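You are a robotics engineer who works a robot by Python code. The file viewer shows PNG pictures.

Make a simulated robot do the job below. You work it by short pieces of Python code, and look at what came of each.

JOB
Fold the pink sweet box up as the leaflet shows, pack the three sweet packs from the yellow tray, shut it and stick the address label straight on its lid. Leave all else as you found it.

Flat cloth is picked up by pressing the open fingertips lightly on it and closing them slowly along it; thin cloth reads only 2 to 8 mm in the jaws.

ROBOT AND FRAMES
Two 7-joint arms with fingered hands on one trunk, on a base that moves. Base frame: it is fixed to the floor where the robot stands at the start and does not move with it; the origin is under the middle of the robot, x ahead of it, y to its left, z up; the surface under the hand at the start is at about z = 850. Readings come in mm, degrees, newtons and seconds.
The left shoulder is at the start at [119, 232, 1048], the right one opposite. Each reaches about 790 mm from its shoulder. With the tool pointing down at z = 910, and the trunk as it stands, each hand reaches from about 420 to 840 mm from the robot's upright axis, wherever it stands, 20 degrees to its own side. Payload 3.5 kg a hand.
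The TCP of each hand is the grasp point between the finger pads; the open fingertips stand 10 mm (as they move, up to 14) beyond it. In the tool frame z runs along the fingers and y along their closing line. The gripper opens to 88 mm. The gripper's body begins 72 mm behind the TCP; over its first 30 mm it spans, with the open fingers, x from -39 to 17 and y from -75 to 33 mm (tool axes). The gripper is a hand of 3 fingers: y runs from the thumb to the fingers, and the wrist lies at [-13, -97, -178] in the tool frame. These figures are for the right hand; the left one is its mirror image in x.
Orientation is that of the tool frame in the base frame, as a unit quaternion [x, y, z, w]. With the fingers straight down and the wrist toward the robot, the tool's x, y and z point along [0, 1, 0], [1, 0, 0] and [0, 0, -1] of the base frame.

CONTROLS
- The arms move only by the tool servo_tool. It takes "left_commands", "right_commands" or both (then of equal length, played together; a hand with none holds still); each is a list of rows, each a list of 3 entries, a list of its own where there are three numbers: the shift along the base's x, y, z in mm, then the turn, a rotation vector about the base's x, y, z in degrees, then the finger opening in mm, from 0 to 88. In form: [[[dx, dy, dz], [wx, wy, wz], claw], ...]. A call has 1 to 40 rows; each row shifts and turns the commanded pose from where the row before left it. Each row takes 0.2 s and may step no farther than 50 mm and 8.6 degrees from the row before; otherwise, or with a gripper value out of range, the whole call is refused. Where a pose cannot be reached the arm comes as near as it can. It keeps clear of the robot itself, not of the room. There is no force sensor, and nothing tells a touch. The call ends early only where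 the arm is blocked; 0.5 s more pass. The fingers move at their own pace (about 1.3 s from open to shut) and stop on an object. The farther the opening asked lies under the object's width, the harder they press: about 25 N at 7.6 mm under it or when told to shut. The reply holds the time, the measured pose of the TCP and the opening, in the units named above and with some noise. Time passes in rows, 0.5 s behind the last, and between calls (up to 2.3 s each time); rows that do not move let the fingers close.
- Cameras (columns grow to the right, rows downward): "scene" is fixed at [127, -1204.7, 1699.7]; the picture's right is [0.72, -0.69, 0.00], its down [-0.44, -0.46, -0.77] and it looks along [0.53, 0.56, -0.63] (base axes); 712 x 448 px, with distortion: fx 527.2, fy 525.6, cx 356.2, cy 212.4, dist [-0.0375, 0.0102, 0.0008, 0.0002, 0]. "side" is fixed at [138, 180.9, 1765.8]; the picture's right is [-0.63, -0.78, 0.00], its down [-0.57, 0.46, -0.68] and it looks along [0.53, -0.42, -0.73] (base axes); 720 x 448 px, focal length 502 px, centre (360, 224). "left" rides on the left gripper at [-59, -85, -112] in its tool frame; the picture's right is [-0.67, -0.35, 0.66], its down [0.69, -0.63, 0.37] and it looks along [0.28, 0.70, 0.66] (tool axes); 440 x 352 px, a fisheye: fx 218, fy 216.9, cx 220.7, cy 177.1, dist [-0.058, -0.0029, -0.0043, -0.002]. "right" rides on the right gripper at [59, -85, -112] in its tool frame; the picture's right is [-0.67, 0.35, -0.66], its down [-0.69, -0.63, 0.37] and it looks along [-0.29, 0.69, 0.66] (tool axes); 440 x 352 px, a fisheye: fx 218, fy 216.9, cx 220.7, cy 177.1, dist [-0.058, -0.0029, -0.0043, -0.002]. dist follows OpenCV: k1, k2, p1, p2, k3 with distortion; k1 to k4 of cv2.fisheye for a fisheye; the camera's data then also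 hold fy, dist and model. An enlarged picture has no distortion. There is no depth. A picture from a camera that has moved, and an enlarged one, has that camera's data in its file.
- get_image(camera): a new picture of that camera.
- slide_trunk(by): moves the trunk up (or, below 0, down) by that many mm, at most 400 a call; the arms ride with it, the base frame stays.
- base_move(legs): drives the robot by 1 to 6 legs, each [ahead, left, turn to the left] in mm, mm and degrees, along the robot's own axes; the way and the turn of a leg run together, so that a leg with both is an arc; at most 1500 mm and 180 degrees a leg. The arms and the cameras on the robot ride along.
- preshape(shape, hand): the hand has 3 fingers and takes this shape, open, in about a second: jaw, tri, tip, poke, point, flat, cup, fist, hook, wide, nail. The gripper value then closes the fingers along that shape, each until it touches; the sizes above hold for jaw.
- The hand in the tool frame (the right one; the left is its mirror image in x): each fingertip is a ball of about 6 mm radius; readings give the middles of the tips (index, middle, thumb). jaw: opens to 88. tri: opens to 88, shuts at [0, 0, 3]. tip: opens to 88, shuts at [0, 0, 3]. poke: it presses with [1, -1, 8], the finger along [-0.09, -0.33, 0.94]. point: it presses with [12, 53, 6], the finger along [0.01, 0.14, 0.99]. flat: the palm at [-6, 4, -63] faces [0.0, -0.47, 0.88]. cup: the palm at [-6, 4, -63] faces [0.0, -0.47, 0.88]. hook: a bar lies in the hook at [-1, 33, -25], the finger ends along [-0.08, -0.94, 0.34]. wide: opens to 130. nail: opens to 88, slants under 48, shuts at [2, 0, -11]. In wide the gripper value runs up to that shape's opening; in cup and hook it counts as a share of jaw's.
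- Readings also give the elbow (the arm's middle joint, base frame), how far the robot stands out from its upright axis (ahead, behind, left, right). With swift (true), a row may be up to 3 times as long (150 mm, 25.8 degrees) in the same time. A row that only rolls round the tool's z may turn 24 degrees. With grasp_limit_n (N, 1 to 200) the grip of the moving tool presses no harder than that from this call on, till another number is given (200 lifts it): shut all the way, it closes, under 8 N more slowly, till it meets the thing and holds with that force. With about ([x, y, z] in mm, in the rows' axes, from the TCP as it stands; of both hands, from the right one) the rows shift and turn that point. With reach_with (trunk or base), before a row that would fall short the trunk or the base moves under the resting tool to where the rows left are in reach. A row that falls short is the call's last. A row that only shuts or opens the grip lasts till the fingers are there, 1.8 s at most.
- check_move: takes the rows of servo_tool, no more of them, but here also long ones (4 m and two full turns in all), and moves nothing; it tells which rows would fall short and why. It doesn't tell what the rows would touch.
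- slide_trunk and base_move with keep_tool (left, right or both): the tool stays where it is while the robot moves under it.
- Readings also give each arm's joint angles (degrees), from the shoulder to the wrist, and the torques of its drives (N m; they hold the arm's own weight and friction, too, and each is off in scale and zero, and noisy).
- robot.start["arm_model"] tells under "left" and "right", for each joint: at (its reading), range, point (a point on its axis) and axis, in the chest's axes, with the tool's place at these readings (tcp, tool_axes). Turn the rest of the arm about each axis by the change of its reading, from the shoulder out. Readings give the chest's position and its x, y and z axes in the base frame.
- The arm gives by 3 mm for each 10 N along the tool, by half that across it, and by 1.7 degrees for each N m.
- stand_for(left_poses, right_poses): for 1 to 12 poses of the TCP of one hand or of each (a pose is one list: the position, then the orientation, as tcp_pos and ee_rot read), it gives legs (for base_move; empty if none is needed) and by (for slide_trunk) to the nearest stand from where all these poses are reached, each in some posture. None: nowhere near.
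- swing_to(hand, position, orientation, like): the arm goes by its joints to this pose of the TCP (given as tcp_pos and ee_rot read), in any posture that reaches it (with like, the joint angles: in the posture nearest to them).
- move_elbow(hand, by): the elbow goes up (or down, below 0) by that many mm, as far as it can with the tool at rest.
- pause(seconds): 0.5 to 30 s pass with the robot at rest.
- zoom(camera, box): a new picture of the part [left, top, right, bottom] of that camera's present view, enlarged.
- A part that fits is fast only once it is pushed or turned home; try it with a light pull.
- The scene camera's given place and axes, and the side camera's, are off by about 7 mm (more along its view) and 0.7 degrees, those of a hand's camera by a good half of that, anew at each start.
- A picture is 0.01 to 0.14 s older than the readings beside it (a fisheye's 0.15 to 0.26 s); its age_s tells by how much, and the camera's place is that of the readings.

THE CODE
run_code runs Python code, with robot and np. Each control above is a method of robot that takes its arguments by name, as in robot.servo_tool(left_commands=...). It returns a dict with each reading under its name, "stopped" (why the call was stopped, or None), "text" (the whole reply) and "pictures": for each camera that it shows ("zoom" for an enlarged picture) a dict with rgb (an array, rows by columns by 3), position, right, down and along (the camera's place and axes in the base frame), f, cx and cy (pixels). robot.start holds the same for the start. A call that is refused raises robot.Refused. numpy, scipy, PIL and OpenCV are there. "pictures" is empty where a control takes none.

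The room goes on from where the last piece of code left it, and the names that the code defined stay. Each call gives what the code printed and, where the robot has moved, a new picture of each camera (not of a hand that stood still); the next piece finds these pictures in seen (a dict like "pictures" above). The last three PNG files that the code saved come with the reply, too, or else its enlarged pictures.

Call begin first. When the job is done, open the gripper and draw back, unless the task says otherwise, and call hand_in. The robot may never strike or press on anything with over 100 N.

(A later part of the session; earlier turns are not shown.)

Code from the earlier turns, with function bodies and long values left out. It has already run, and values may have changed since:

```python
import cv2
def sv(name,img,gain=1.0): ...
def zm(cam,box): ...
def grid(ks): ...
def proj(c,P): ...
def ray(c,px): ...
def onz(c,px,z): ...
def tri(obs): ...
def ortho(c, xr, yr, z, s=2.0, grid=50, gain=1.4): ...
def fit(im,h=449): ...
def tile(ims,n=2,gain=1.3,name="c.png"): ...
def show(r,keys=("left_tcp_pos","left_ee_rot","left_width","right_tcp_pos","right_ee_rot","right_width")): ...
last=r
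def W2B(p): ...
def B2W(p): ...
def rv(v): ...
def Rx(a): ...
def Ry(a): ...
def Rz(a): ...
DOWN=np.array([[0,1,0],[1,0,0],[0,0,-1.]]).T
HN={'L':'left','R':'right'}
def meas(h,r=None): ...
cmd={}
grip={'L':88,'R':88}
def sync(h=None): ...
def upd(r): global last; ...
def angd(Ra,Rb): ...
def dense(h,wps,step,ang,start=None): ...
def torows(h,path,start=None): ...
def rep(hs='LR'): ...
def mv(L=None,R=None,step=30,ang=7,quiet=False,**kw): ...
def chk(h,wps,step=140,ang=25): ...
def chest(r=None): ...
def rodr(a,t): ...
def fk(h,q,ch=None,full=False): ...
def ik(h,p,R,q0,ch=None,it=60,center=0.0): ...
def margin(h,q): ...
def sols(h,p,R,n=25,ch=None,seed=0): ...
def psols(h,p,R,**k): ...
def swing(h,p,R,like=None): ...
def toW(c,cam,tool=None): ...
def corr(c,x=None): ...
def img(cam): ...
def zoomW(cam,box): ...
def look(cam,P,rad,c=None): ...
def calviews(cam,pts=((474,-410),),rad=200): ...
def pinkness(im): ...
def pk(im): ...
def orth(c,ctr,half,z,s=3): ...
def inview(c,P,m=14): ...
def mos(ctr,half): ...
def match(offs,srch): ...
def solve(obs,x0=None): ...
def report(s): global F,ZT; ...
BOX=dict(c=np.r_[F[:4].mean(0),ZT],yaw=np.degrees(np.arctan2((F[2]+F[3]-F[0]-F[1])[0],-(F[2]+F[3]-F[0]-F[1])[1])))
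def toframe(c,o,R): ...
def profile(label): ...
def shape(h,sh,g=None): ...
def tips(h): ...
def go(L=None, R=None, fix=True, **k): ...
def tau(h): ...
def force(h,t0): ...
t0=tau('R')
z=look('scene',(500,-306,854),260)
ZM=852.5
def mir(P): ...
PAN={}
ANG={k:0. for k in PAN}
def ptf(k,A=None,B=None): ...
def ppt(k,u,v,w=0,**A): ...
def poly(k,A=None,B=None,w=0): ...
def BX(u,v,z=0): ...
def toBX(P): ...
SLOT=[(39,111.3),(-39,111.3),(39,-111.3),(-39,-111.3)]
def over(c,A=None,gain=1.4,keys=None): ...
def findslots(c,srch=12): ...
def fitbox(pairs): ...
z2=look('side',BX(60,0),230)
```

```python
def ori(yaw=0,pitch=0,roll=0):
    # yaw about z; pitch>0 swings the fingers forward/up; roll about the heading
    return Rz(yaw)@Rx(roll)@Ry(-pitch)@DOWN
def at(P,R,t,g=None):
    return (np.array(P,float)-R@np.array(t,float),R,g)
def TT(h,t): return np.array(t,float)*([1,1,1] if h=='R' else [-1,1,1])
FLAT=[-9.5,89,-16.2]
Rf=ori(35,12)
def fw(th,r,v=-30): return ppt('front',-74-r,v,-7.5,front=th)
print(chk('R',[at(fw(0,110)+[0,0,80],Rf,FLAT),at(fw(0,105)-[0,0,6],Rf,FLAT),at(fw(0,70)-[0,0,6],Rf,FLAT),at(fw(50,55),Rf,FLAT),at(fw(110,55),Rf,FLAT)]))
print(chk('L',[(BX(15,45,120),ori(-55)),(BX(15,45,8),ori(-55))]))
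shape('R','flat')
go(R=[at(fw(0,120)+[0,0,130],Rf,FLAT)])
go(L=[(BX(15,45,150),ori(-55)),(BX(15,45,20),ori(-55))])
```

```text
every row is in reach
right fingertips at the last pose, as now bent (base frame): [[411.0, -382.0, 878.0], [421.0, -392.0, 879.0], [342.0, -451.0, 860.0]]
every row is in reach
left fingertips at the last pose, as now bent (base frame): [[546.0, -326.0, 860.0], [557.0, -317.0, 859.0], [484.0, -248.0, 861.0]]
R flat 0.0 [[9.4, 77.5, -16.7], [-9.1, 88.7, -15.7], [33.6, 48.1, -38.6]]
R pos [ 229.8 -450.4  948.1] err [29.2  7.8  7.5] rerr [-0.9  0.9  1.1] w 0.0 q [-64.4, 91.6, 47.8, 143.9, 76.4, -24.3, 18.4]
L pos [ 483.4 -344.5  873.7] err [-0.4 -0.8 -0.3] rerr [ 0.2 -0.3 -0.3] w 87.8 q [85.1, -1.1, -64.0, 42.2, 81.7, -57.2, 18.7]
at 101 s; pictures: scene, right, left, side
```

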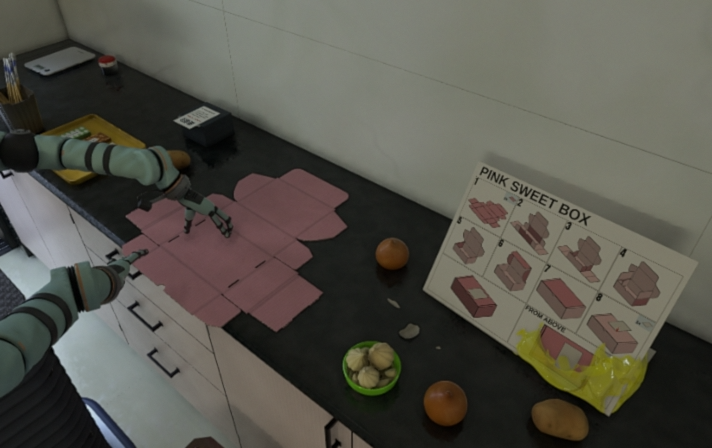

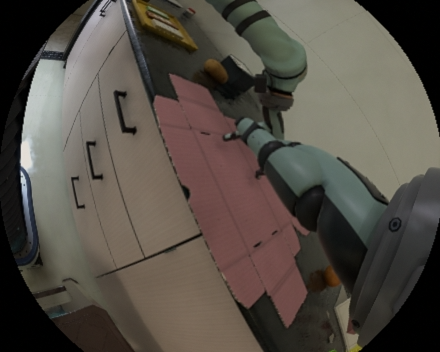

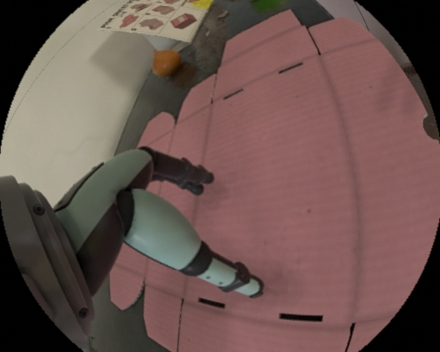

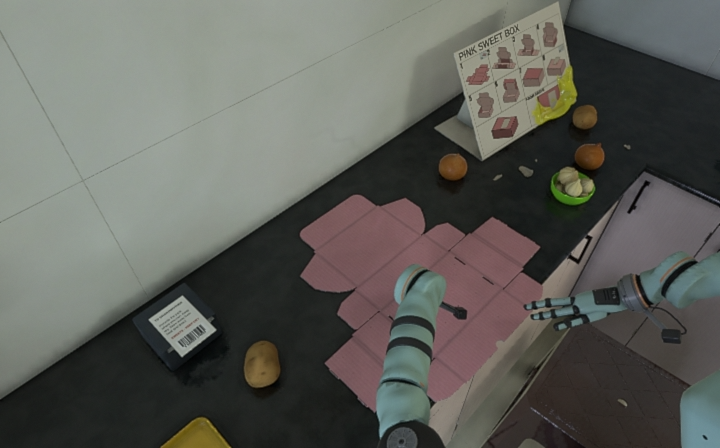

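```python
print(last['text'][:1500])
sync('R')
print(chk('R',[at(fw(0,100)+[0,0,50],Rf,FLAT),at(fw(0,100)-[0,0,6],Rf,FLAT),at(fw(0,70)-[0,0,6],Rf,FLAT),at(fw(25,62),Rf,FLAT),at(fw(50,55),Rf,FLAT),at(fw(80,55),Rf,FLAT),at(fw(110,55),Rf,FLAT)],step=30))
psols('R',at(fw(0,100),Rf,FLAT)[0],Rf)
```

```text
time: 100.7
left_tcp_pos: [518.3, -289.4, 873.7]
left_ee_rot: [0.937, 0.35, 0.003, -0.001]
left_width: 87.8
left_shape: jaw
left_fingertips: [[-4.8, 49.2, 1.5], [9.1, 50.4, 3.2], [0.1, -49.7, 1.1]]
left_joint angles: [85.1, -1.1, -64.0, 42.2, 81.7, -57.2, 18.7]
left_joint torques: [15.92, 2.58, 3.63, 0.91, -0.23, 0.1, 0.07]
left_elbow: [261.6, -1.1, 1086.0]
right_tcp_pos: [278.4, -422.3, 947.7]
right_ee_rot: [0.402, 0.911, 0.085, 0.039]
right_width: 0.0
right_shape: flat
right_fingertips: [[9.4, 77.5, -16.7], [-9.1, 88.7, -15.7], [33.6, 48.1, -38.6]]
right_joint angles: [-64.3, 91.6, 47.8, 144.0, 76.1, -24.6, 18.8]
right_joint torques: [0.36, 2.43, 4.8, -0.26, -0.01, 0.56, 0.11]
right_elbow: [-9.8, -691.0, 1217.4]
left joints allow a turn about the tool's z of: [20.0, -50.0]
trunk travel left (down, up): [-230.0, 224.0]
robot x, y, heading: [-63.7, -162.6, 6.3]
stands out: [614.0, 250.0, 311.0, 604.0]
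chest position: [-49.1, -162.8, 1155.6]
chest axes: [[0.9853, 0.107, -0.1329], [-0.1077, 0.9942, 0.0021], [0.1324, 0.0123, 0.9911]]
every row is in reach
right fingertips at the last pose, as now bent (base frame): [[428.0, -364.0, 905.0], [448.0, -370.0, 906.0], [386.0, -368.0, 920.0]]
R [ -24.   31.   14.  133. -137.   70.  126.] marg 11.0 elbow [-165. -553.  928.] wrist [ 120. -544.  964.]
R [-19.  15.  22. 133.  86. -90. -17.] marg 11.0 elbow [-149. -481.  884.] wrist [ 120. -544.  964.]
R [  62.  100. -117.  135.  -51.  -29.  133.] marg 9.0 elbow [  41. -688. 1200.] wrist [ 120. -544.  964.]
R [ 23. 101. -72. 135. -42. -22. 120.] marg 9.0 elbow [  11. -695. 1184.] wrist [ 120. -544.  964.]
R [ 25. 101. -75. 135. 126.  23. -70.] marg 9.0 elbow [  13. -694. 1185.] wrist [ 120. -544.  964.]
R [ -25.   83.  -13.  133. -155.   17. -155.] marg 9.0 elbow [ -75. -694. 1114.] wrist [ 120. -544.  964.]
R [ -12.   -0.   32.  134. -161.  110.   91.] marg 3.0 elbow [-110. -409.  859.] wrist [ 120. -544.  964.]
R [168. 124. 143. 128. -34. -13. 100.] marg 2.0 elbow [ -25. -687. 1167.] wrist [ 120. -544.  964.]
at 101 s; pictures: scene, side
```

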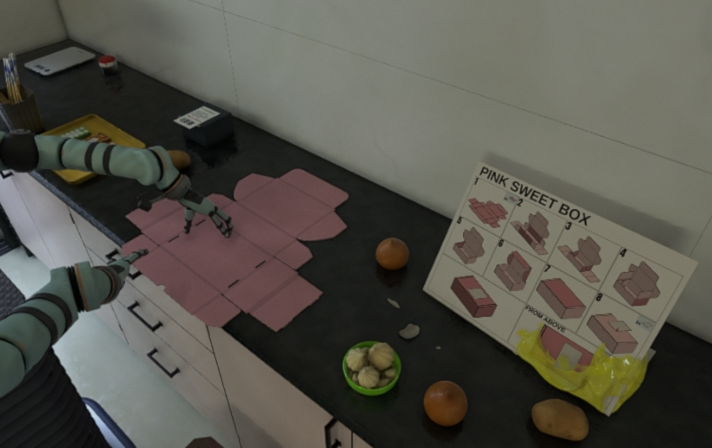

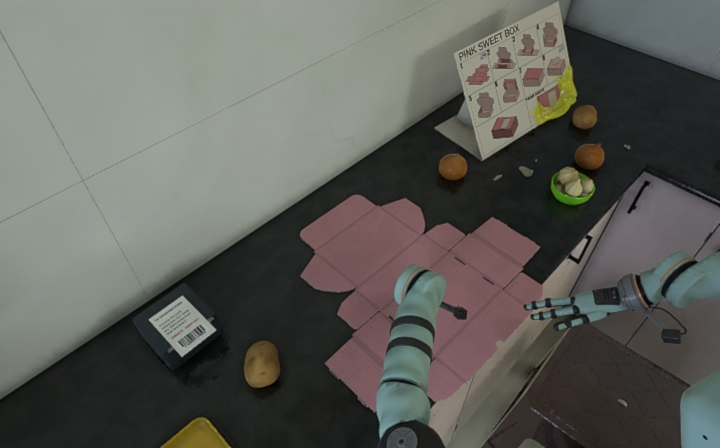

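```python
_mv=mv
def mv(L=None,R=None,step=30,ang=7,quiet=False,check=True,tol=12,**kw):
    if check:
        for h,w in(('L',L),('R',R)):
            if w is None: continue
            path=dense(h,w,step,ang)
            if np.linalg.norm(path[-1][0]-cmd[h][0])<12 and len(path)<4 and angd(path[-1][1],cmd[h][1])<5: continue
            if len(path)>40: path=dense(h,w,60,14)[:40]
            t=robot.check_move(**{HN[h]+"_commands":torows(h,path)})["text"]
            if not t.startswith("every"): raise RuntimeError(t[:500])
    r=_mv(L=L,R=R,step=step,ang=ang,quiet=quiet,**kw)
    for h,w in(('L',L),('R',R)):
        if w is not None and np.linalg.norm(meas(h)[0]-cmd[h][0])>tol:
            rep(h);print(r['text'][:300]);sync(h);raise RuntimeError("far from aim")
    return r
def press(h,z,zc=None):
    p=cmd[h][0];t0=tau(h)
    mv(**{h:[((p[0],p[1],z),None)]},step=5,quiet=True)
    print(h,"press",meas(h)[0].round(1),tips(h)[:,2].round(1),"F",force(h,t0).round(1))
press('L',858.5)
FLAT=[-9.1,88.7,-15.7]
go(R=[at(fw(0,100)+[0,0,50],Rf,FLAT),at(fw(0,100)-[0,0,6],Rf,FLAT)])
go(R=[at(fw(0,71)-[0,0,6],Rf,FLAT)],step=10)
print(tips('R').round(1))
def views2(P,rad,cs=('scene','side'),A=None,ov=True,name="a.png",n=2,keys=None):
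    global Z
    Z={c:look(c,P,rad) for c in cs}
    tile([over(Z[c],A,keys=keys) if ov else np.clip(Z[c]['rgb']*1.4,0,255).astype(np.uint8) for c in cs],n,1,name)
views2(tips('R')[1],70,('scene','side','right','left'),ov=False)
```

```text
L press [ 484.2 -343.4  861.1] [859.8 858.3 859.7] F [ 0.6 -0.   7.7]
R pos [ 219.4 -459.   806.9] err [-1.6 -0.5  1.7] rerr [-0.1  0.2  0. ] w 0.0 q [-27.5, 78.6, -9.3, 132.2, 46.2, -19.0, 18.8]
R pos [ 249.2 -457.9  804.9] err [-0.8  0.7 -0.3] rerr [ 0.1 -0.3 -0.4] w 0.0 q [-18.5, 78.2, -14.5, 129.0, 48.9, -20.7, 19.3]
[[ 303.2 -409.2  837.7]
 [ 321.7 -418.4  836. ]
 [ 262.  -408.2  852.8]]
at 106 s; pictures: scene, right, left, side, a.png
```

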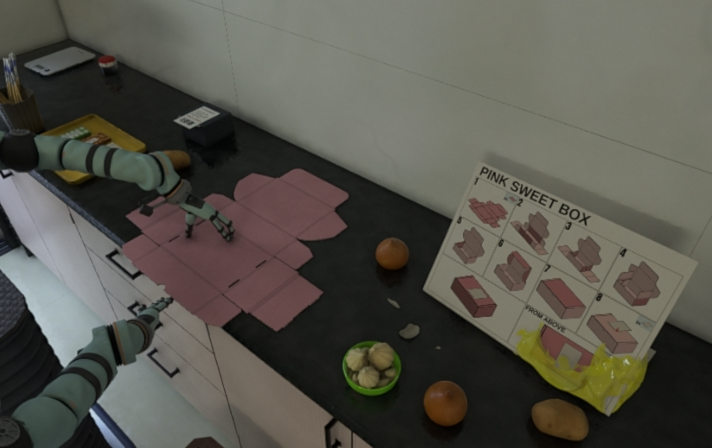

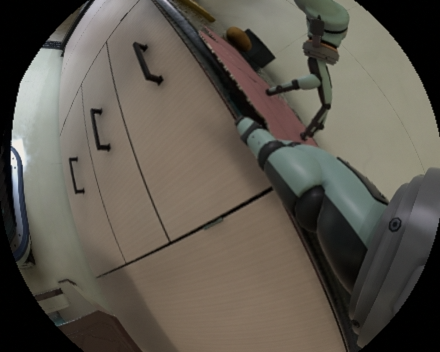

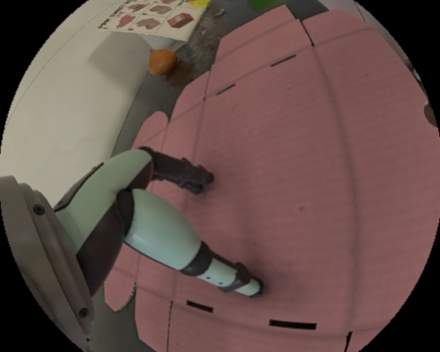

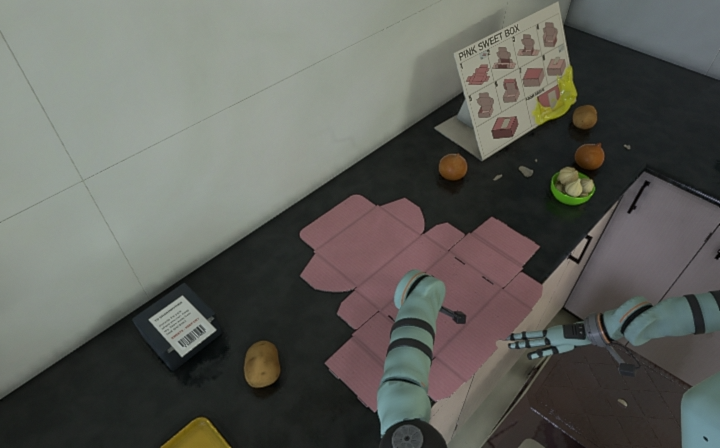

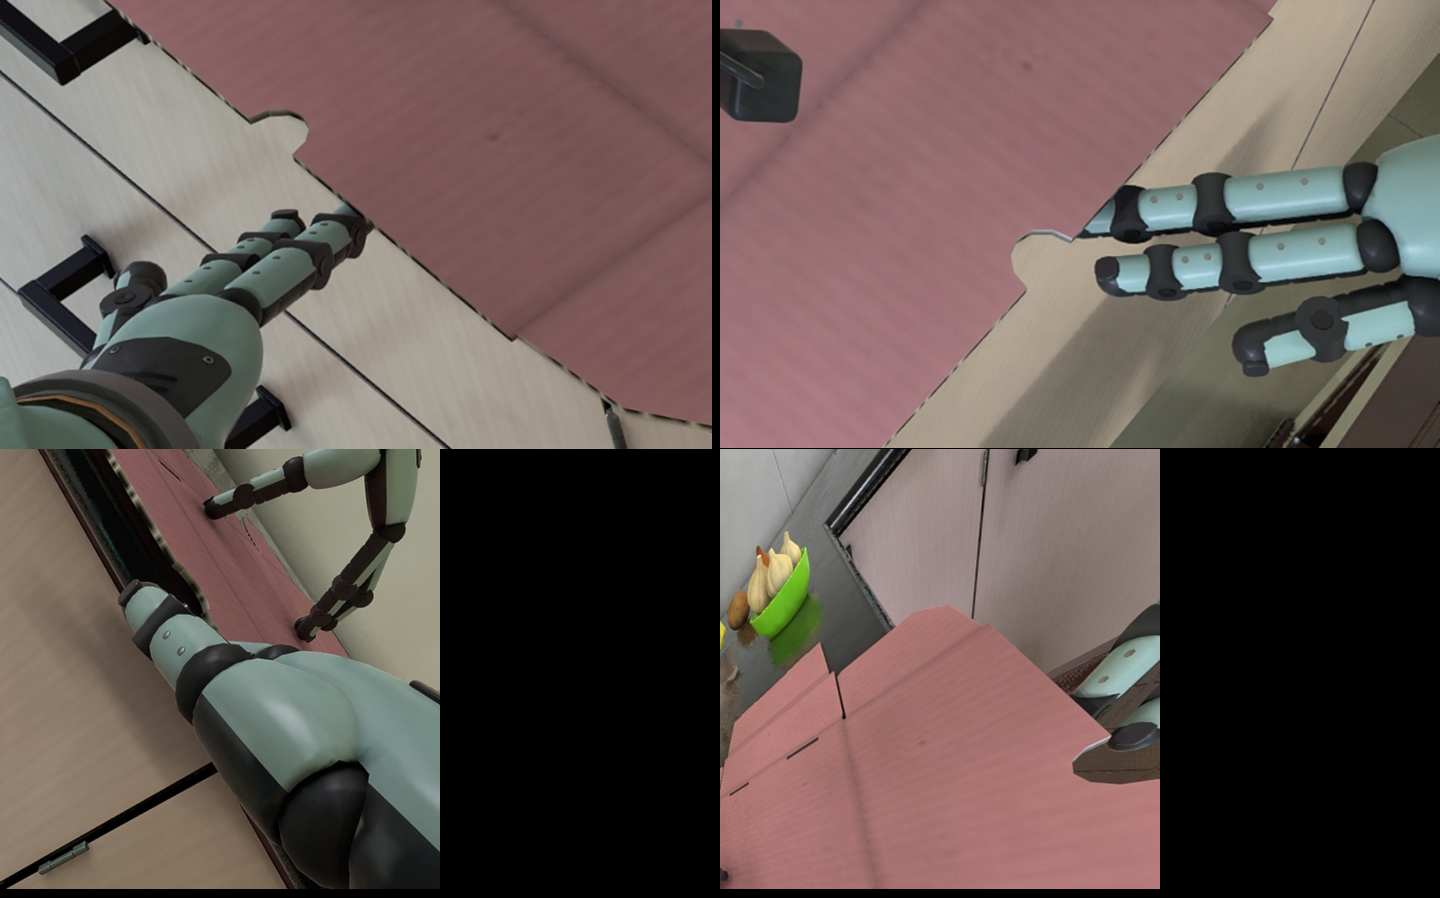

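```python
t0=tau('R');tl=tau('L')
mv(R=[at(fw(th,r),Rf,FLAT) for th,r in((0,71),(8,70),(16,67),(25,63),(35,60),(45,57),(55,57))],step=6)
print(force('R',t0).round(1),force('L',tl).round(1),last['right_fingertips'])
ANG['front']=55
views2(BX(-60,0,20),160)
```

```text
R pos [ 280.2 -459.3  859.7] err [-1.9 -0.6 -1.4] rerr [-0.1 -0.2 -0. ] w 0.0 q [-13.6, 88.3, -10.8, 131.5, 57.7, -22.4, 24.6]
[-2.2  3.7 -7.6] [ 2.6 -0.   4.1] [[8.2, 79.0, -18.0], [-9.0, 86.5, -14.2], [33.6, 48.1, -38.6]]
at 110 s; pictures: scene, right, left, side, a.png
```

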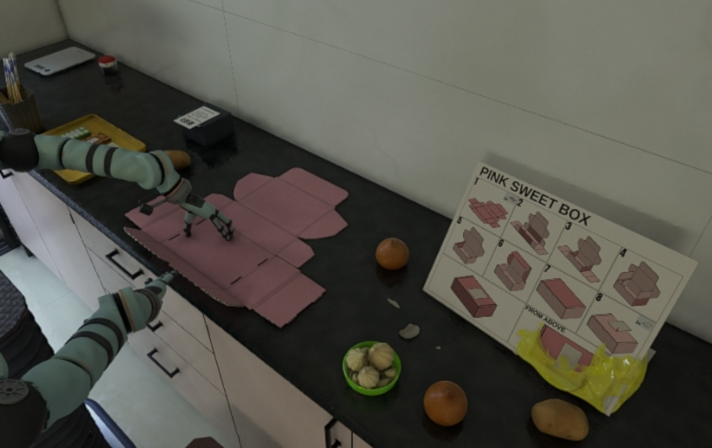

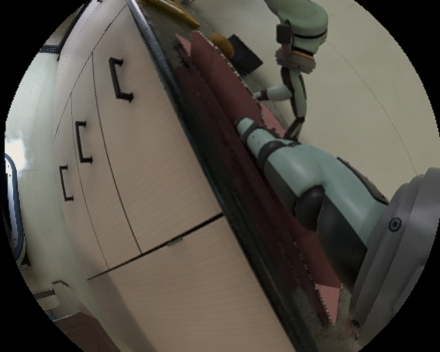

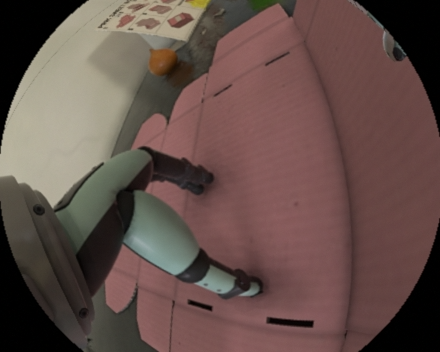

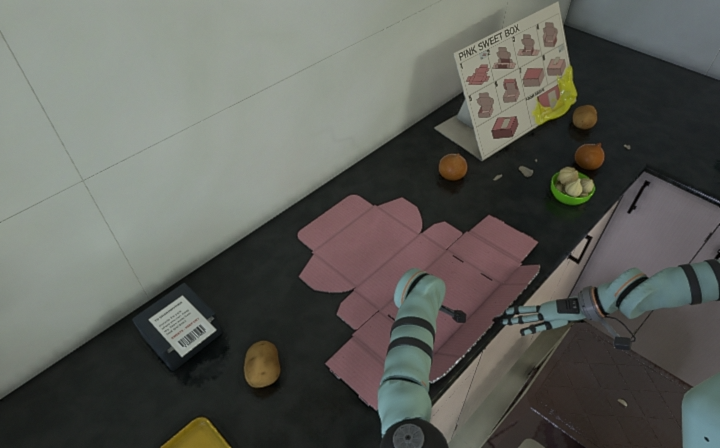

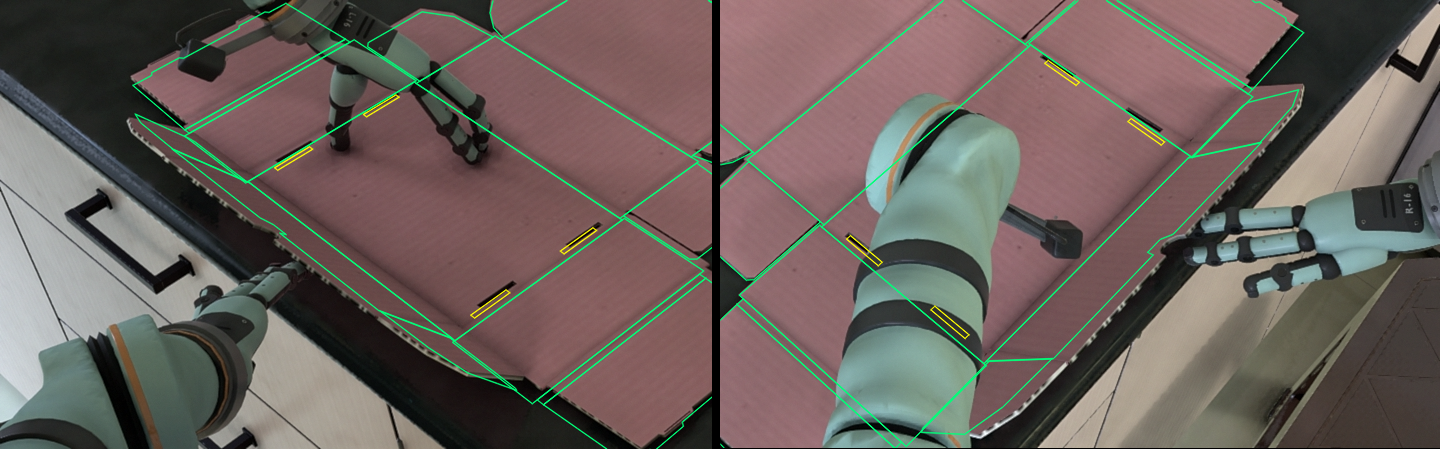

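```python
print(last['left_fingertips'],tips('L').round(1))
press('L',856.5)
mv(R=[at(fw(th,r),Rf,FLAT) for th,r in((65,58),(75,60),(85,62),(95,62),(105,62))],step=6)
print(force('R',t0).round(1),force('L',tl).round(1),last['right_fingertips'],last['left_fingertips'])
ANG['front']=100
views2(BX(-40,0,20),160)
```

```text
[[-4.8, 49.2, 1.5], [8.9, 50.0, 3.1], [0.1, -49.7, 1.1]] [[ 508.2 -386.7  862.2]
 [ 519.9 -379.5  860.8]
 [ 455.7 -302.7  862.9]]
L press [ 483.9 -343.5  863.9] [862.7 859.8 863.1] F [-3.3  4.2  5.3]
R pos [ 327.8 -458.1  879.4] err [-2.   0.8 -1.1] rerr [-0.  -0.4  0.1] w 0.0 q [4.5, 89.7, -21.4, 126.1, 70.4, -25.2, 19.2]
[-3.7  3.8 -6.8] [3.2 1.4 3. ] [[9.2, 78.8, -17.9], [-9.4, 90.4, -17.1], [33.6, 48.1, -38.6]] [[-4.8, 49.2, 1.5], [9.4, 51.1, 3.3], [1.8, -48.3, 1.8]]
at 115 s; pictures: scene, right, side, a.png
```

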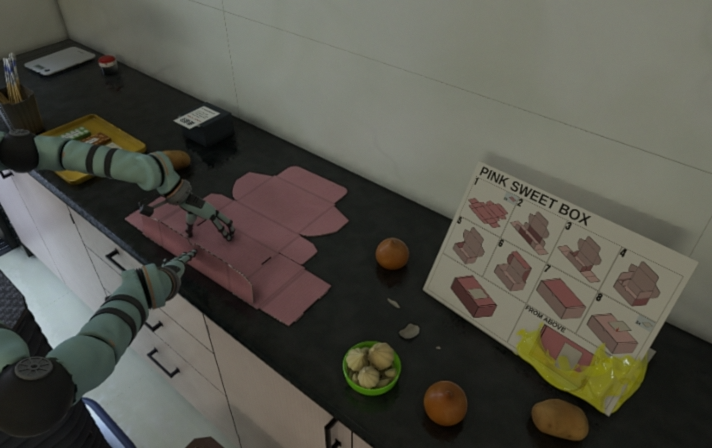

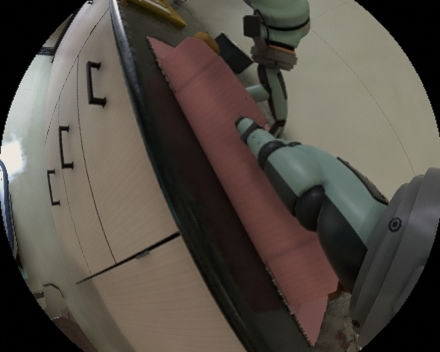

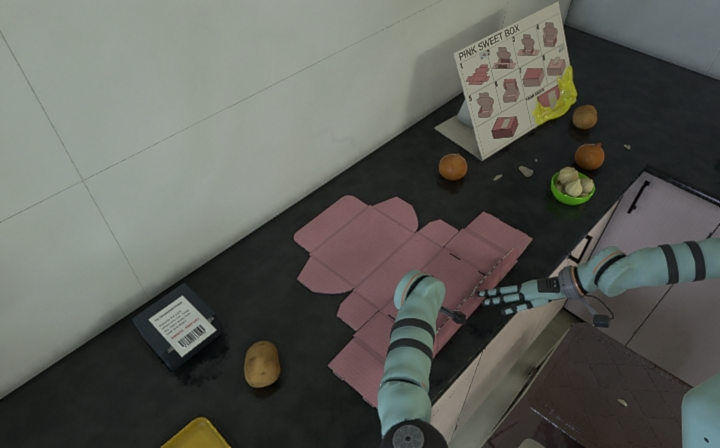

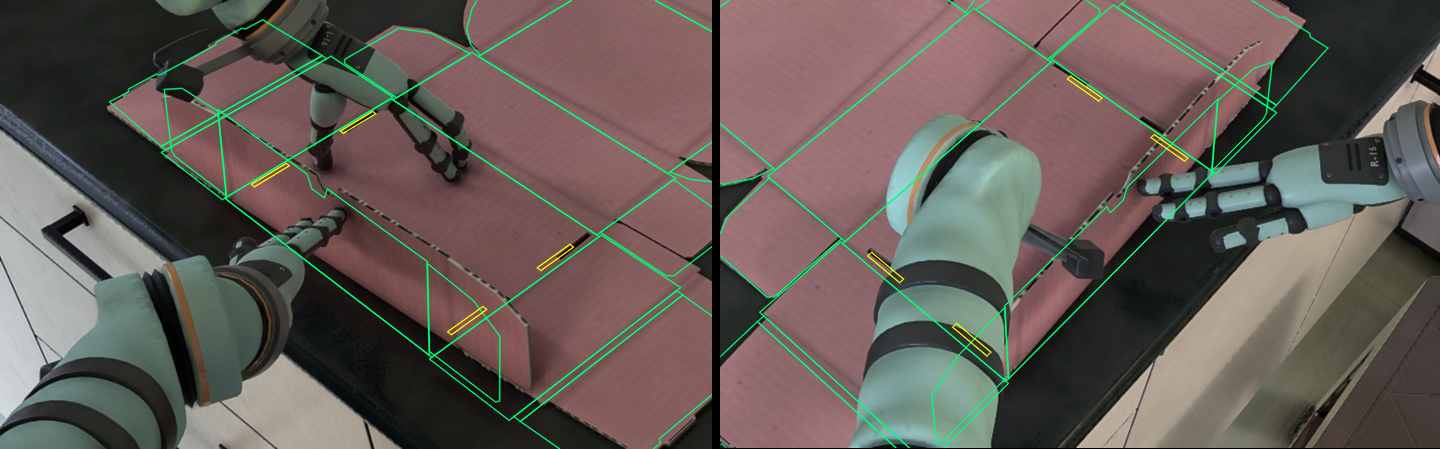

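```python
print(tips('R').round(1))
mv(R=[(cmd['R'][0]+[-70,-10,0],None)],step=12)
print(force('R',t0).round(1))
def locate(cs=('scene','side'),srch=20,rad=160,P=None):
    global Z
    Z={c:look(c,BX(0,0,20) if P is None else P,rad) for c in cs}
    pr=sum([findslots(Z[c],srch) for c in cs],[])
    print([(p[0],p[1].round(1).tolist()) for p in pr])
    if len(set(p[0] for p in pr))>=2: fitbox(pr)
BOX['yaw']=4;BOX['c']=BOX['c']+[5,0,0]
locate()
ANG['front']=60
tile([over(Z[c]) for c in Z],2,1,"a.png")
```

```text
[[ 382.3 -408.4  913.7]
 [ 402.4 -417.   915.4]
 [ 340.1 -408.2  927.2]]
R pos [ 257.5 -467.2  877.8] err [-2.3  1.7 -2.7] rerr [ 0.1 -0.2 -0.3] w 0.0 q [-32.4, 93.4, 5.7, 134.5, 55.2, -16.3, 26.6]
[-10.1  -4.6   9.2]
[((39, 111.3), [507.8, -279.1]), ((-39, 111.3), [432.6, -283.6]), ((39, -111.3), [523.4, -502.1]), ((-39, -111.3), [445.2, -506.6]), ((39, -111.3), [523.2, -504.1]), ((-39, -111.3), [445.0, -508.6])]
BOX [ 477.2 -393.7] 3.55 res 1.8 6
at 117 s; pictures: scene, right, side, a.png
```

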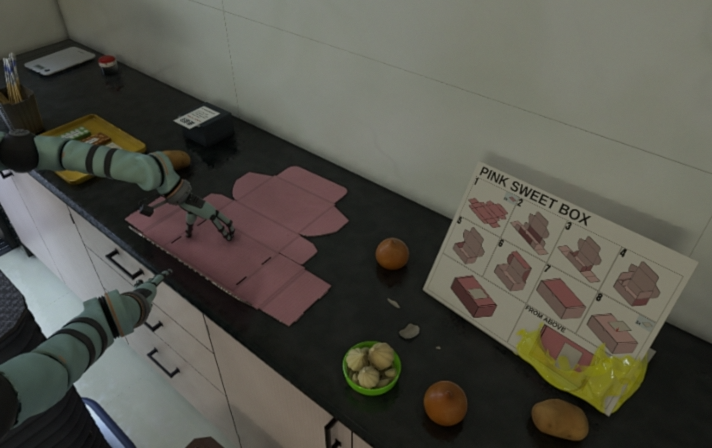

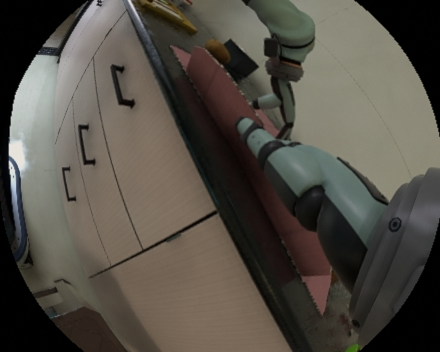

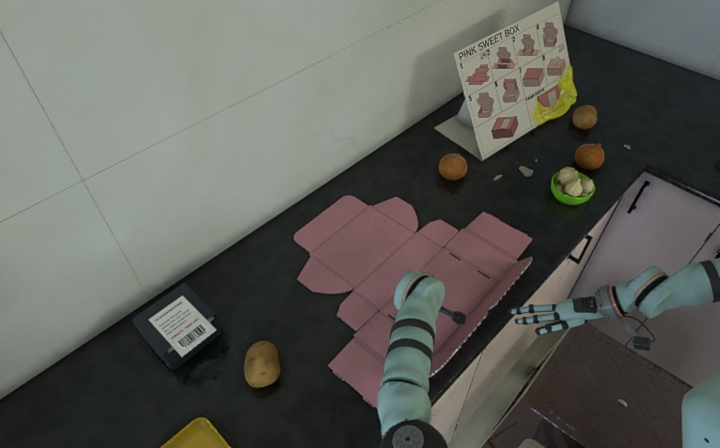

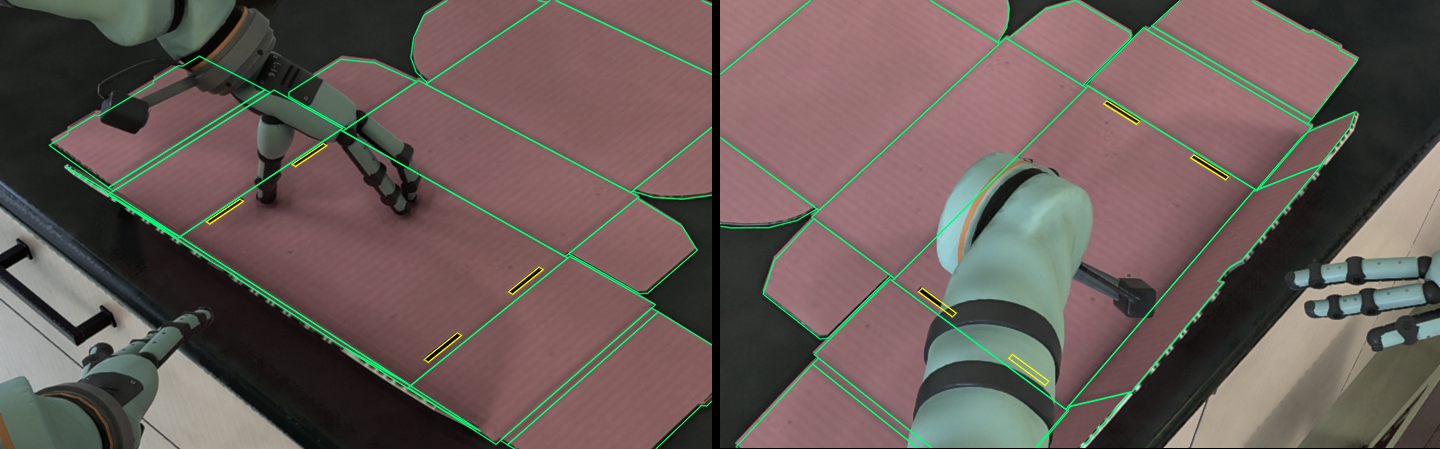

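```python
FLAT=[-9.2,88.5,-16]
def fw(th,r,v=25): return ppt('front',-74-r,v,-7.5,front=th)
Rf=ori(30,0)
go(R=[at(fw(45,64),Rf,FLAT)],fix=False)
mv(R=[at(fw(th,r),Rf,FLAT) for th,r in((58,64),(70,64),(80,64),(90,63),(100,62),(110,61),(122,60))],step=6)
print(toBX(tips('R')).round(1))
ANG['front']=118
locate();a=[over(Z[c]) for c in Z]
mv(R=[at(fw(th,r),Rf,FLAT) for th,r in((100,64),(80,66),(55,70))],step=10)
ANG['front']=85
locate();a+=[over(Z[c]) for c in Z]
tile(a,2,1,"a.png")
```

```text
R pos [ 268.1 -411.2  874.9] err [-2.   1.5 -1.6] rerr [-0.2 -0.1 -0.4] w 0.0 q [7.5, 82.7, -21.2, 141.6, 63.3, -59.4, 51.4]
R pos [ 343.9 -406.3  890.5] err [-2.1  1.7 -0.9] rerr [ 0.  -0.6  0.1] w 0.0 q [25.8, 75.2, -28.5, 128.9, 74.3, -65.7, 44.7]
[[ -69.3   39.3   54.6]
 [ -51.    27.7   57.6]
 [-106.2   47.2   75.4]]
[((39, 111.3), [508.2, -279.2]), ((39, -111.3), [523.3, -502.0]), ((39, -111.3), [523.1, -504.0])]
BOX [ 476.8 -394. ] 3.84 res 1.6 3
R pos [ 271.5 -410.6  888.6] err [-2.4  2.8 -0.9] rerr [ 0.1 -0.3 -0. ] w 0.0 q [9.5, 85.1, -21.0, 142.0, 65.7, -58.5, 51.7]
[((39, 111.3), [507.8, -279.0]), ((39, -111.3), [523.2, -502.1]), ((-39, -111.3), [446.6, -506.6]), ((39, -111.3), [523.3, -504.1]), ((-39, -111.3), [445.1, -508.7])]
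BOX [ 476.8 -394. ] 3.97 res 1.7 5
at 124 s; pictures: scene, right, left, side, a.png
```

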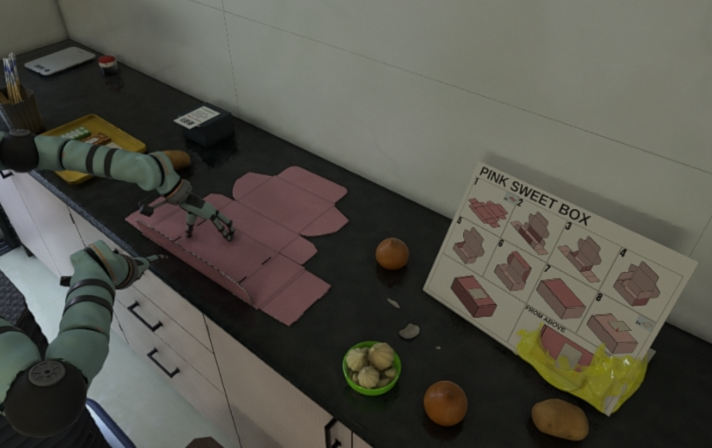

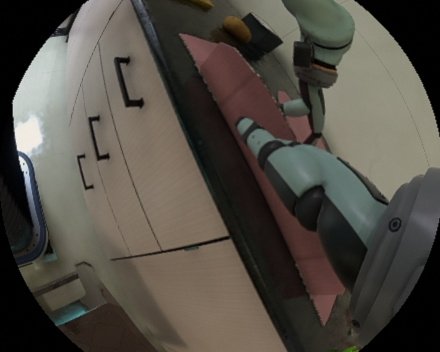

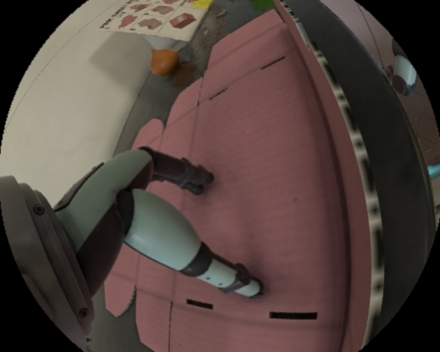

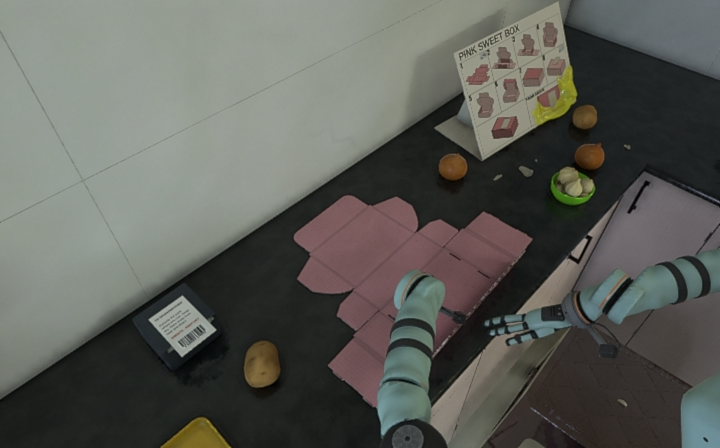

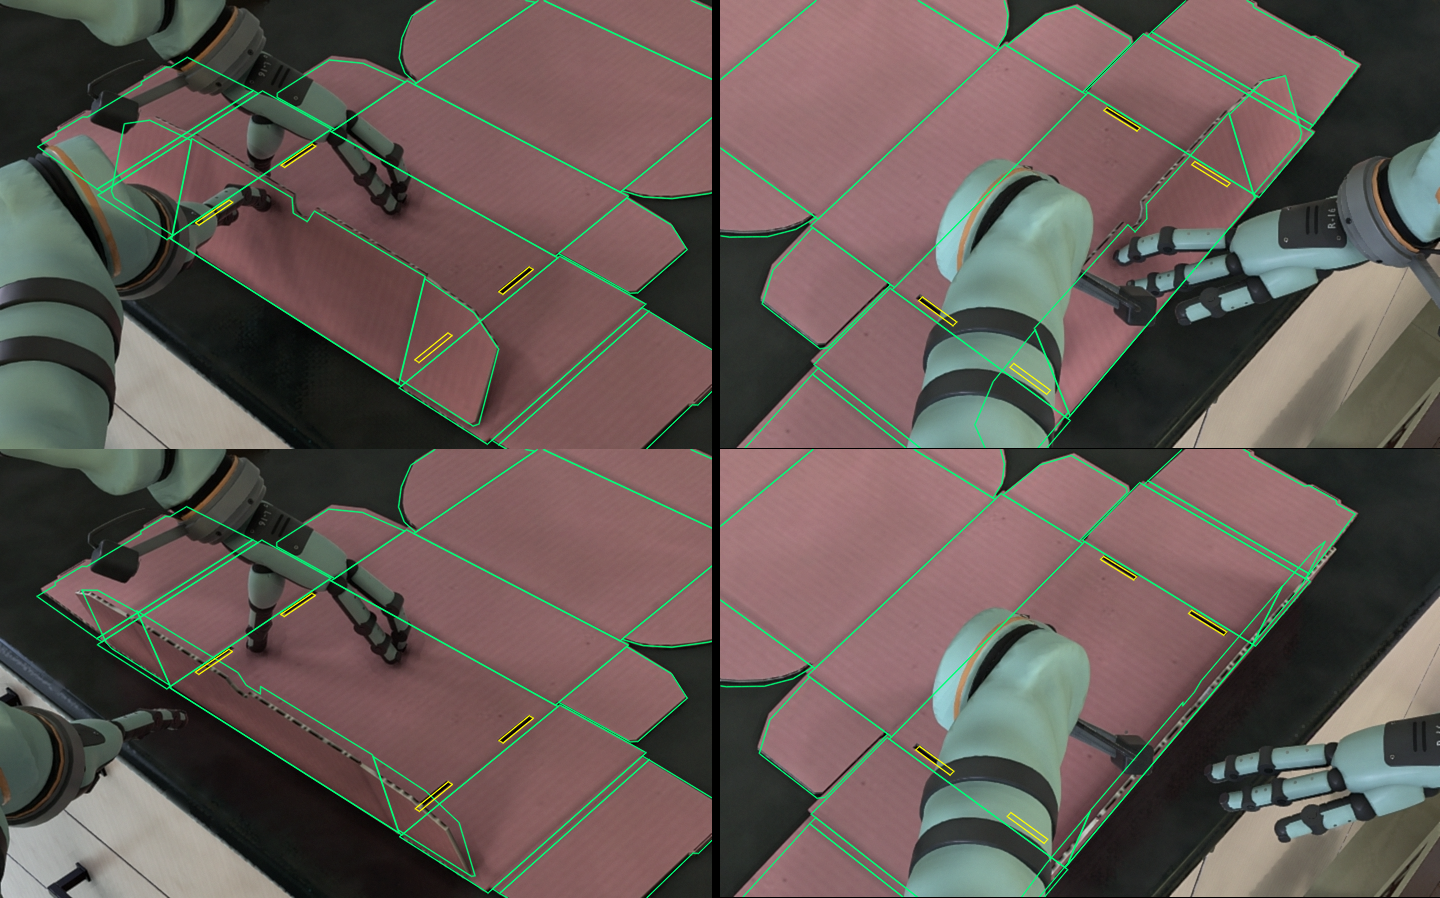

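```python
from scipy.ndimage import map_coordinates,gaussian_filter
def emap(c,sg=1.2):
    if 'em' not in c:
        im=c['rgb'].astype(np.float32);g=0
        for ch in range(3):
            s=gaussian_filter(im[...,ch],0.7);g=g+np.hypot(*np.gradient(s))
        c['em']=gaussian_filter(np.minimum(g/im.mean()*60,25),sg)
    return c['em']
def edgepts(k,A,B=None):
    P=poly(k,A,B);par,hg,pl=PAN[k];out=[]
    for i in range(len(P)):
        j=(i+1)%len(P);a=np.array(pl[i]);b=np.array(pl[j])
        if hg is not None and abs((a-hg[0])@hg[1])<0.1 and abs((b-hg[0])@hg[1])<0.1: continue
        out.append(np.linspace(P[i],P[j],max(2,int(np.linalg.norm(P[i]-P[j])/3))))
    return np.concatenate(out)
def score(keys,A,cs,B=None):
    Q=np.concatenate([edgepts(k,A,B) for k in keys]);s=0
    for c in cs:
        uv=proj(c,Q);s+=map_coordinates(emap(c),[uv[:,1],uv[:,0]],order=1,cval=0).mean()
    return s
def scan(k,lo,hi,keys=None,cs=None,st=0.5):
    cs=cs or list(Z.values());an=np.arange(lo,hi,st)
    S=np.array([[score(keys or [k],{**ANG,k:a},[c]) for a in an] for c in cs])
    ANG[k]=float(an[S.sum(0).argmax()]);print(k,ANG[k],"each",[(c['cam'],float(an[s.argmax()]),round(s.max()/np.median(s),1)) for c,s in zip(cs,S)])
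scan('front',60,100,['front','eFR'])
mv(R=[at(fw(th,r),Rf,FLAT) for th,r in((75,64),(90,63),(100,62),(110,61),(122,60),(130,60),(136,60))],step=6)
locate();scan('front',115,150,['front','eFR']);a=[over(Z[c]) for c in Z]
mv(R=[at(fw(th,r),Rf,FLAT) for th,r in((115,62),(100,64),(80,66),(60,70))],step=10)
locate();scan('front',70,110,['front','eFR']);a+=[over(Z[c]) for c in Z]
tile(a,2,1,"a.png")
```

```text
front 79.0 each [('scene', 62.0, np.float32(3.0)), ('side', 79.0, np.float32(3.0))]
R pos [ 354.3 -405.5  884.7] err [-3.5  2.3  1.1] rerr [ 0.  -0.8 -0. ] w 0.0 q [26.9, 73.6, -28.9, 127.0, 74.4, -65.9, 43.5]
[((39, -111.3), [523.4, -502.0]), ((39, -111.3), [523.2, -504.0])]
front 132.0 each [('scene', 133.0, np.float32(1.2)), ('side', 132.0, np.float32(1.7))]
R pos [ 277.3 -411.4  892.5] err [-1.3  1.9 -0.9] rerr [-0.1 -0.4 -0. ] w 0.0 q [11.1, 85.4, -20.7, 141.8, 67.7, -59.4, 51.7]
[((39, 111.3), [507.9, -279.3]), ((39, -111.3), [523.4, -502.0]), ((39, -111.3), [523.2, -504.0]), ((-39, -111.3), [443.3, -508.6])]
BOX [ 476.3 -394.2] 3.81 res 1.5 4
front 91.0 each [('scene', 91.0, np.float32(3.1)), ('side', 91.0, np.float32(2.6))]
at 130 s; pictures: scene, right, side, a.png
```

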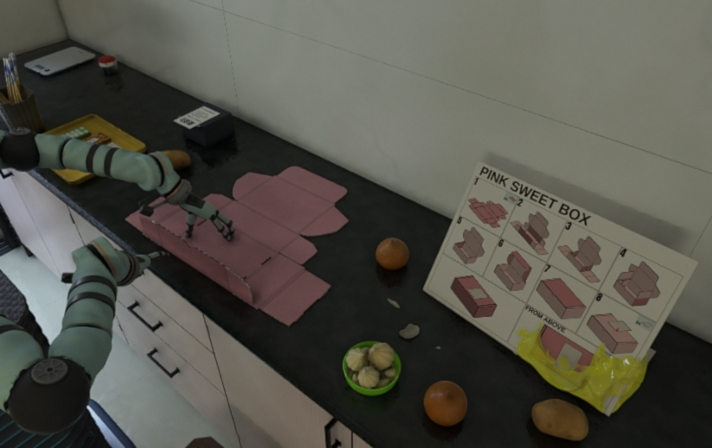

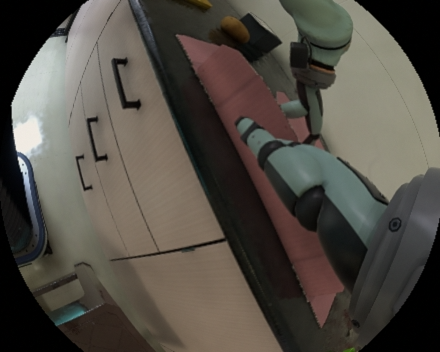

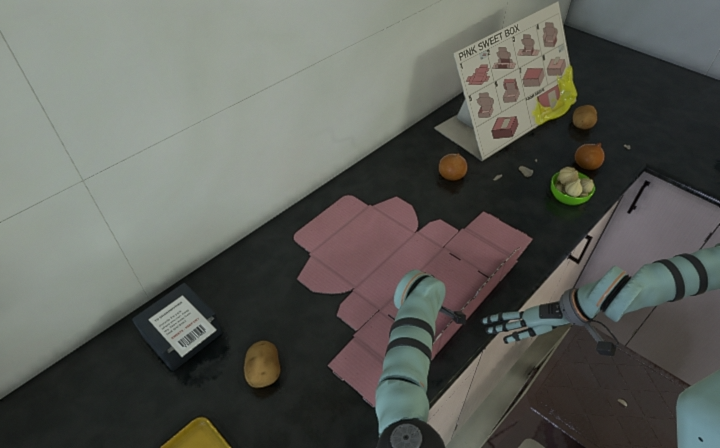

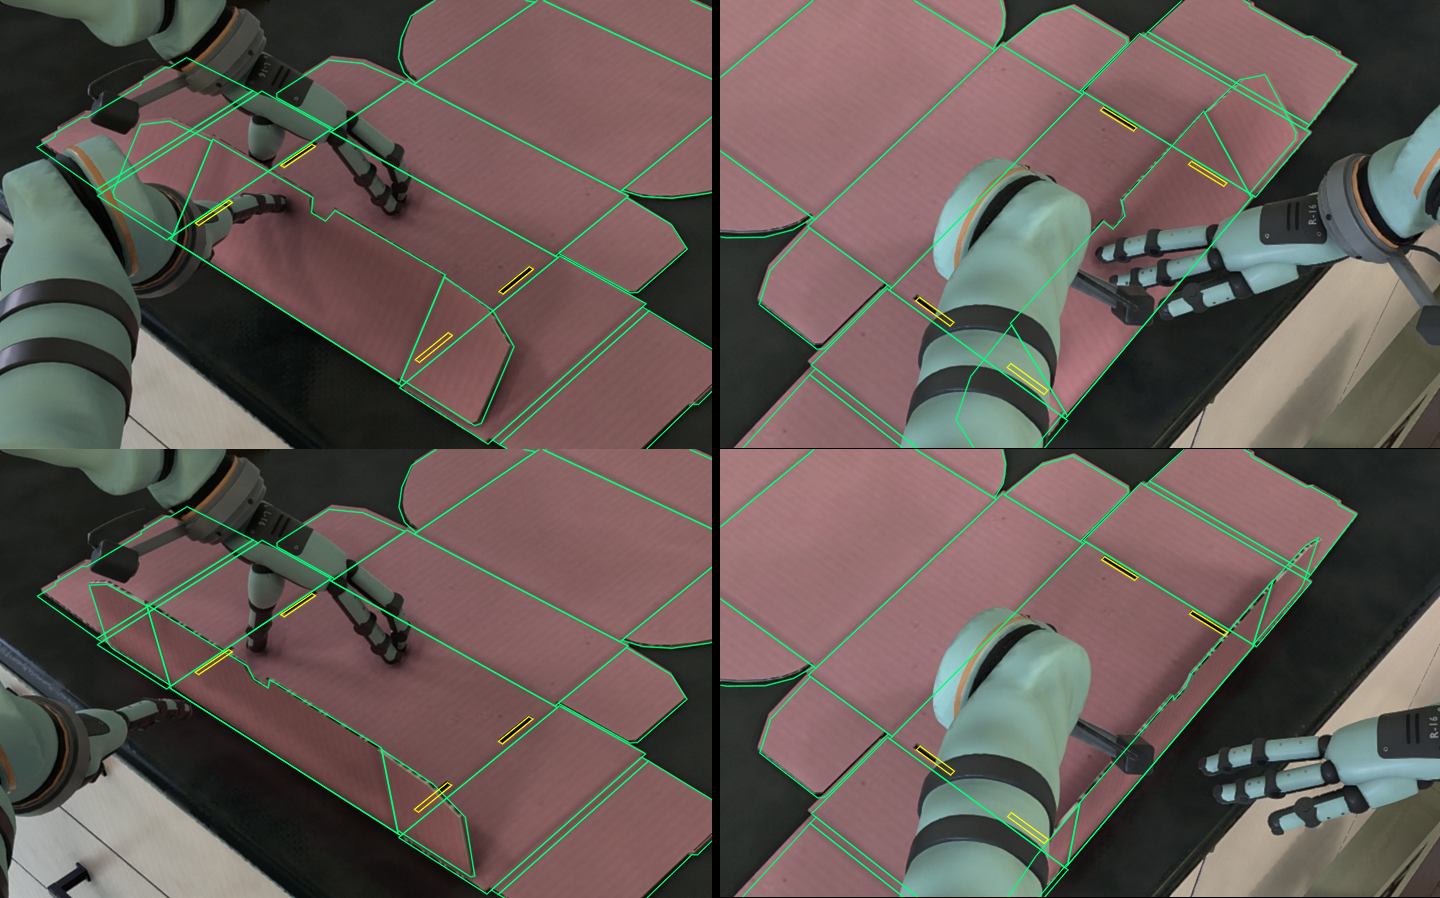

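```python
ZM=853.5
def BX(u,v,z=0): return Rz(BOX['yaw'])@np.array([u,v,0.])+np.array([BOX['c'][0],BOX['c'][1],855+z])
def toBX(P): return (np.array(P)-np.array([BOX['c'][0],BOX['c'][1],855]))@Rz(BOX['yaw'])
mv(L=[(cmd['L'][0]+[0,0,130],None),((430,-30,1080),ori(-40))])
mv(R=[(cmd['R'][0]+[30,-30,110],ori(20,0)),(BX(-74,-35,130),ori(BOX['yaw']))])
shape('R','jaw',40)
locate();scan('front',70,110,['front','eFR'])
go(R=[(ppt('front',-74-110,-35),ori(BOX['yaw'])),(ppt('front',-74-58,-35),None)],step=20)
mv(R=[(None,None,0,1)],grasp_limit_n=10)
print(last['right_fingertips'])
```

```text
L pos [ 427.6  -29.3 1079.5] err [-2.4  0.7 -0.5] rerr [ 0.4  0.  -0.2] w 88.1 q [89.5, 68.0, -61.0, 111.2, 107.0, -76.1, 48.0]
R pos [ 403.7 -433.3  984.9] err [-1.1  0.8 -0.1] rerr [-0.1 -0.1  0. ] w 0.0 q [46.2, 78.0, -30.1, 124.7, 85.9, -89.4, 78.1]
R jaw 39.1 [[4.4, 24.9, 2.2], [-9.1, 26.0, 2.7], [0.3, -26.2, 1.7]]
[((39, -111.3), [522.6, -502.7]), ((39, 111.3), [510.1, -280.1]), ((-39, 111.3), [428.9, -284.9]), ((39, -111.3), [522.7, -503.4]), ((-39, -111.3), [443.8, -508.0])]
BOX [ 476.5 -394.1] 3.54 res 1.8 5
front 90.5 each [('scene', 90.5, np.float32(3.1)), ('side', 77.5, np.float32(2.1))]
R pos [ 405.3 -433.1  912.6] err [0.1 0.4 1.1] rerr [-0.4 -0.2 -0. ] w 39.9 q [38.3, 72.4, -33.6, 122.7, 71.2, -83.1, 76.7]
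R pos [ 404.  -433.6  911.5] err [-1.3 -0.1  0. ] rerr [-0.4 -0.2 -0. ] w 0.0 q [38.2, 72.4, -33.6, 122.8, 71.1, -83.0, 76.7]
[[3.3, 3.2, 2.5], [-8.4, 3.4, 3.6], [0.7, -7.7, 1.8]]
at 145 s; pictures: scene, right, left, side, 267_zoom.png, 269_zoom.png
```

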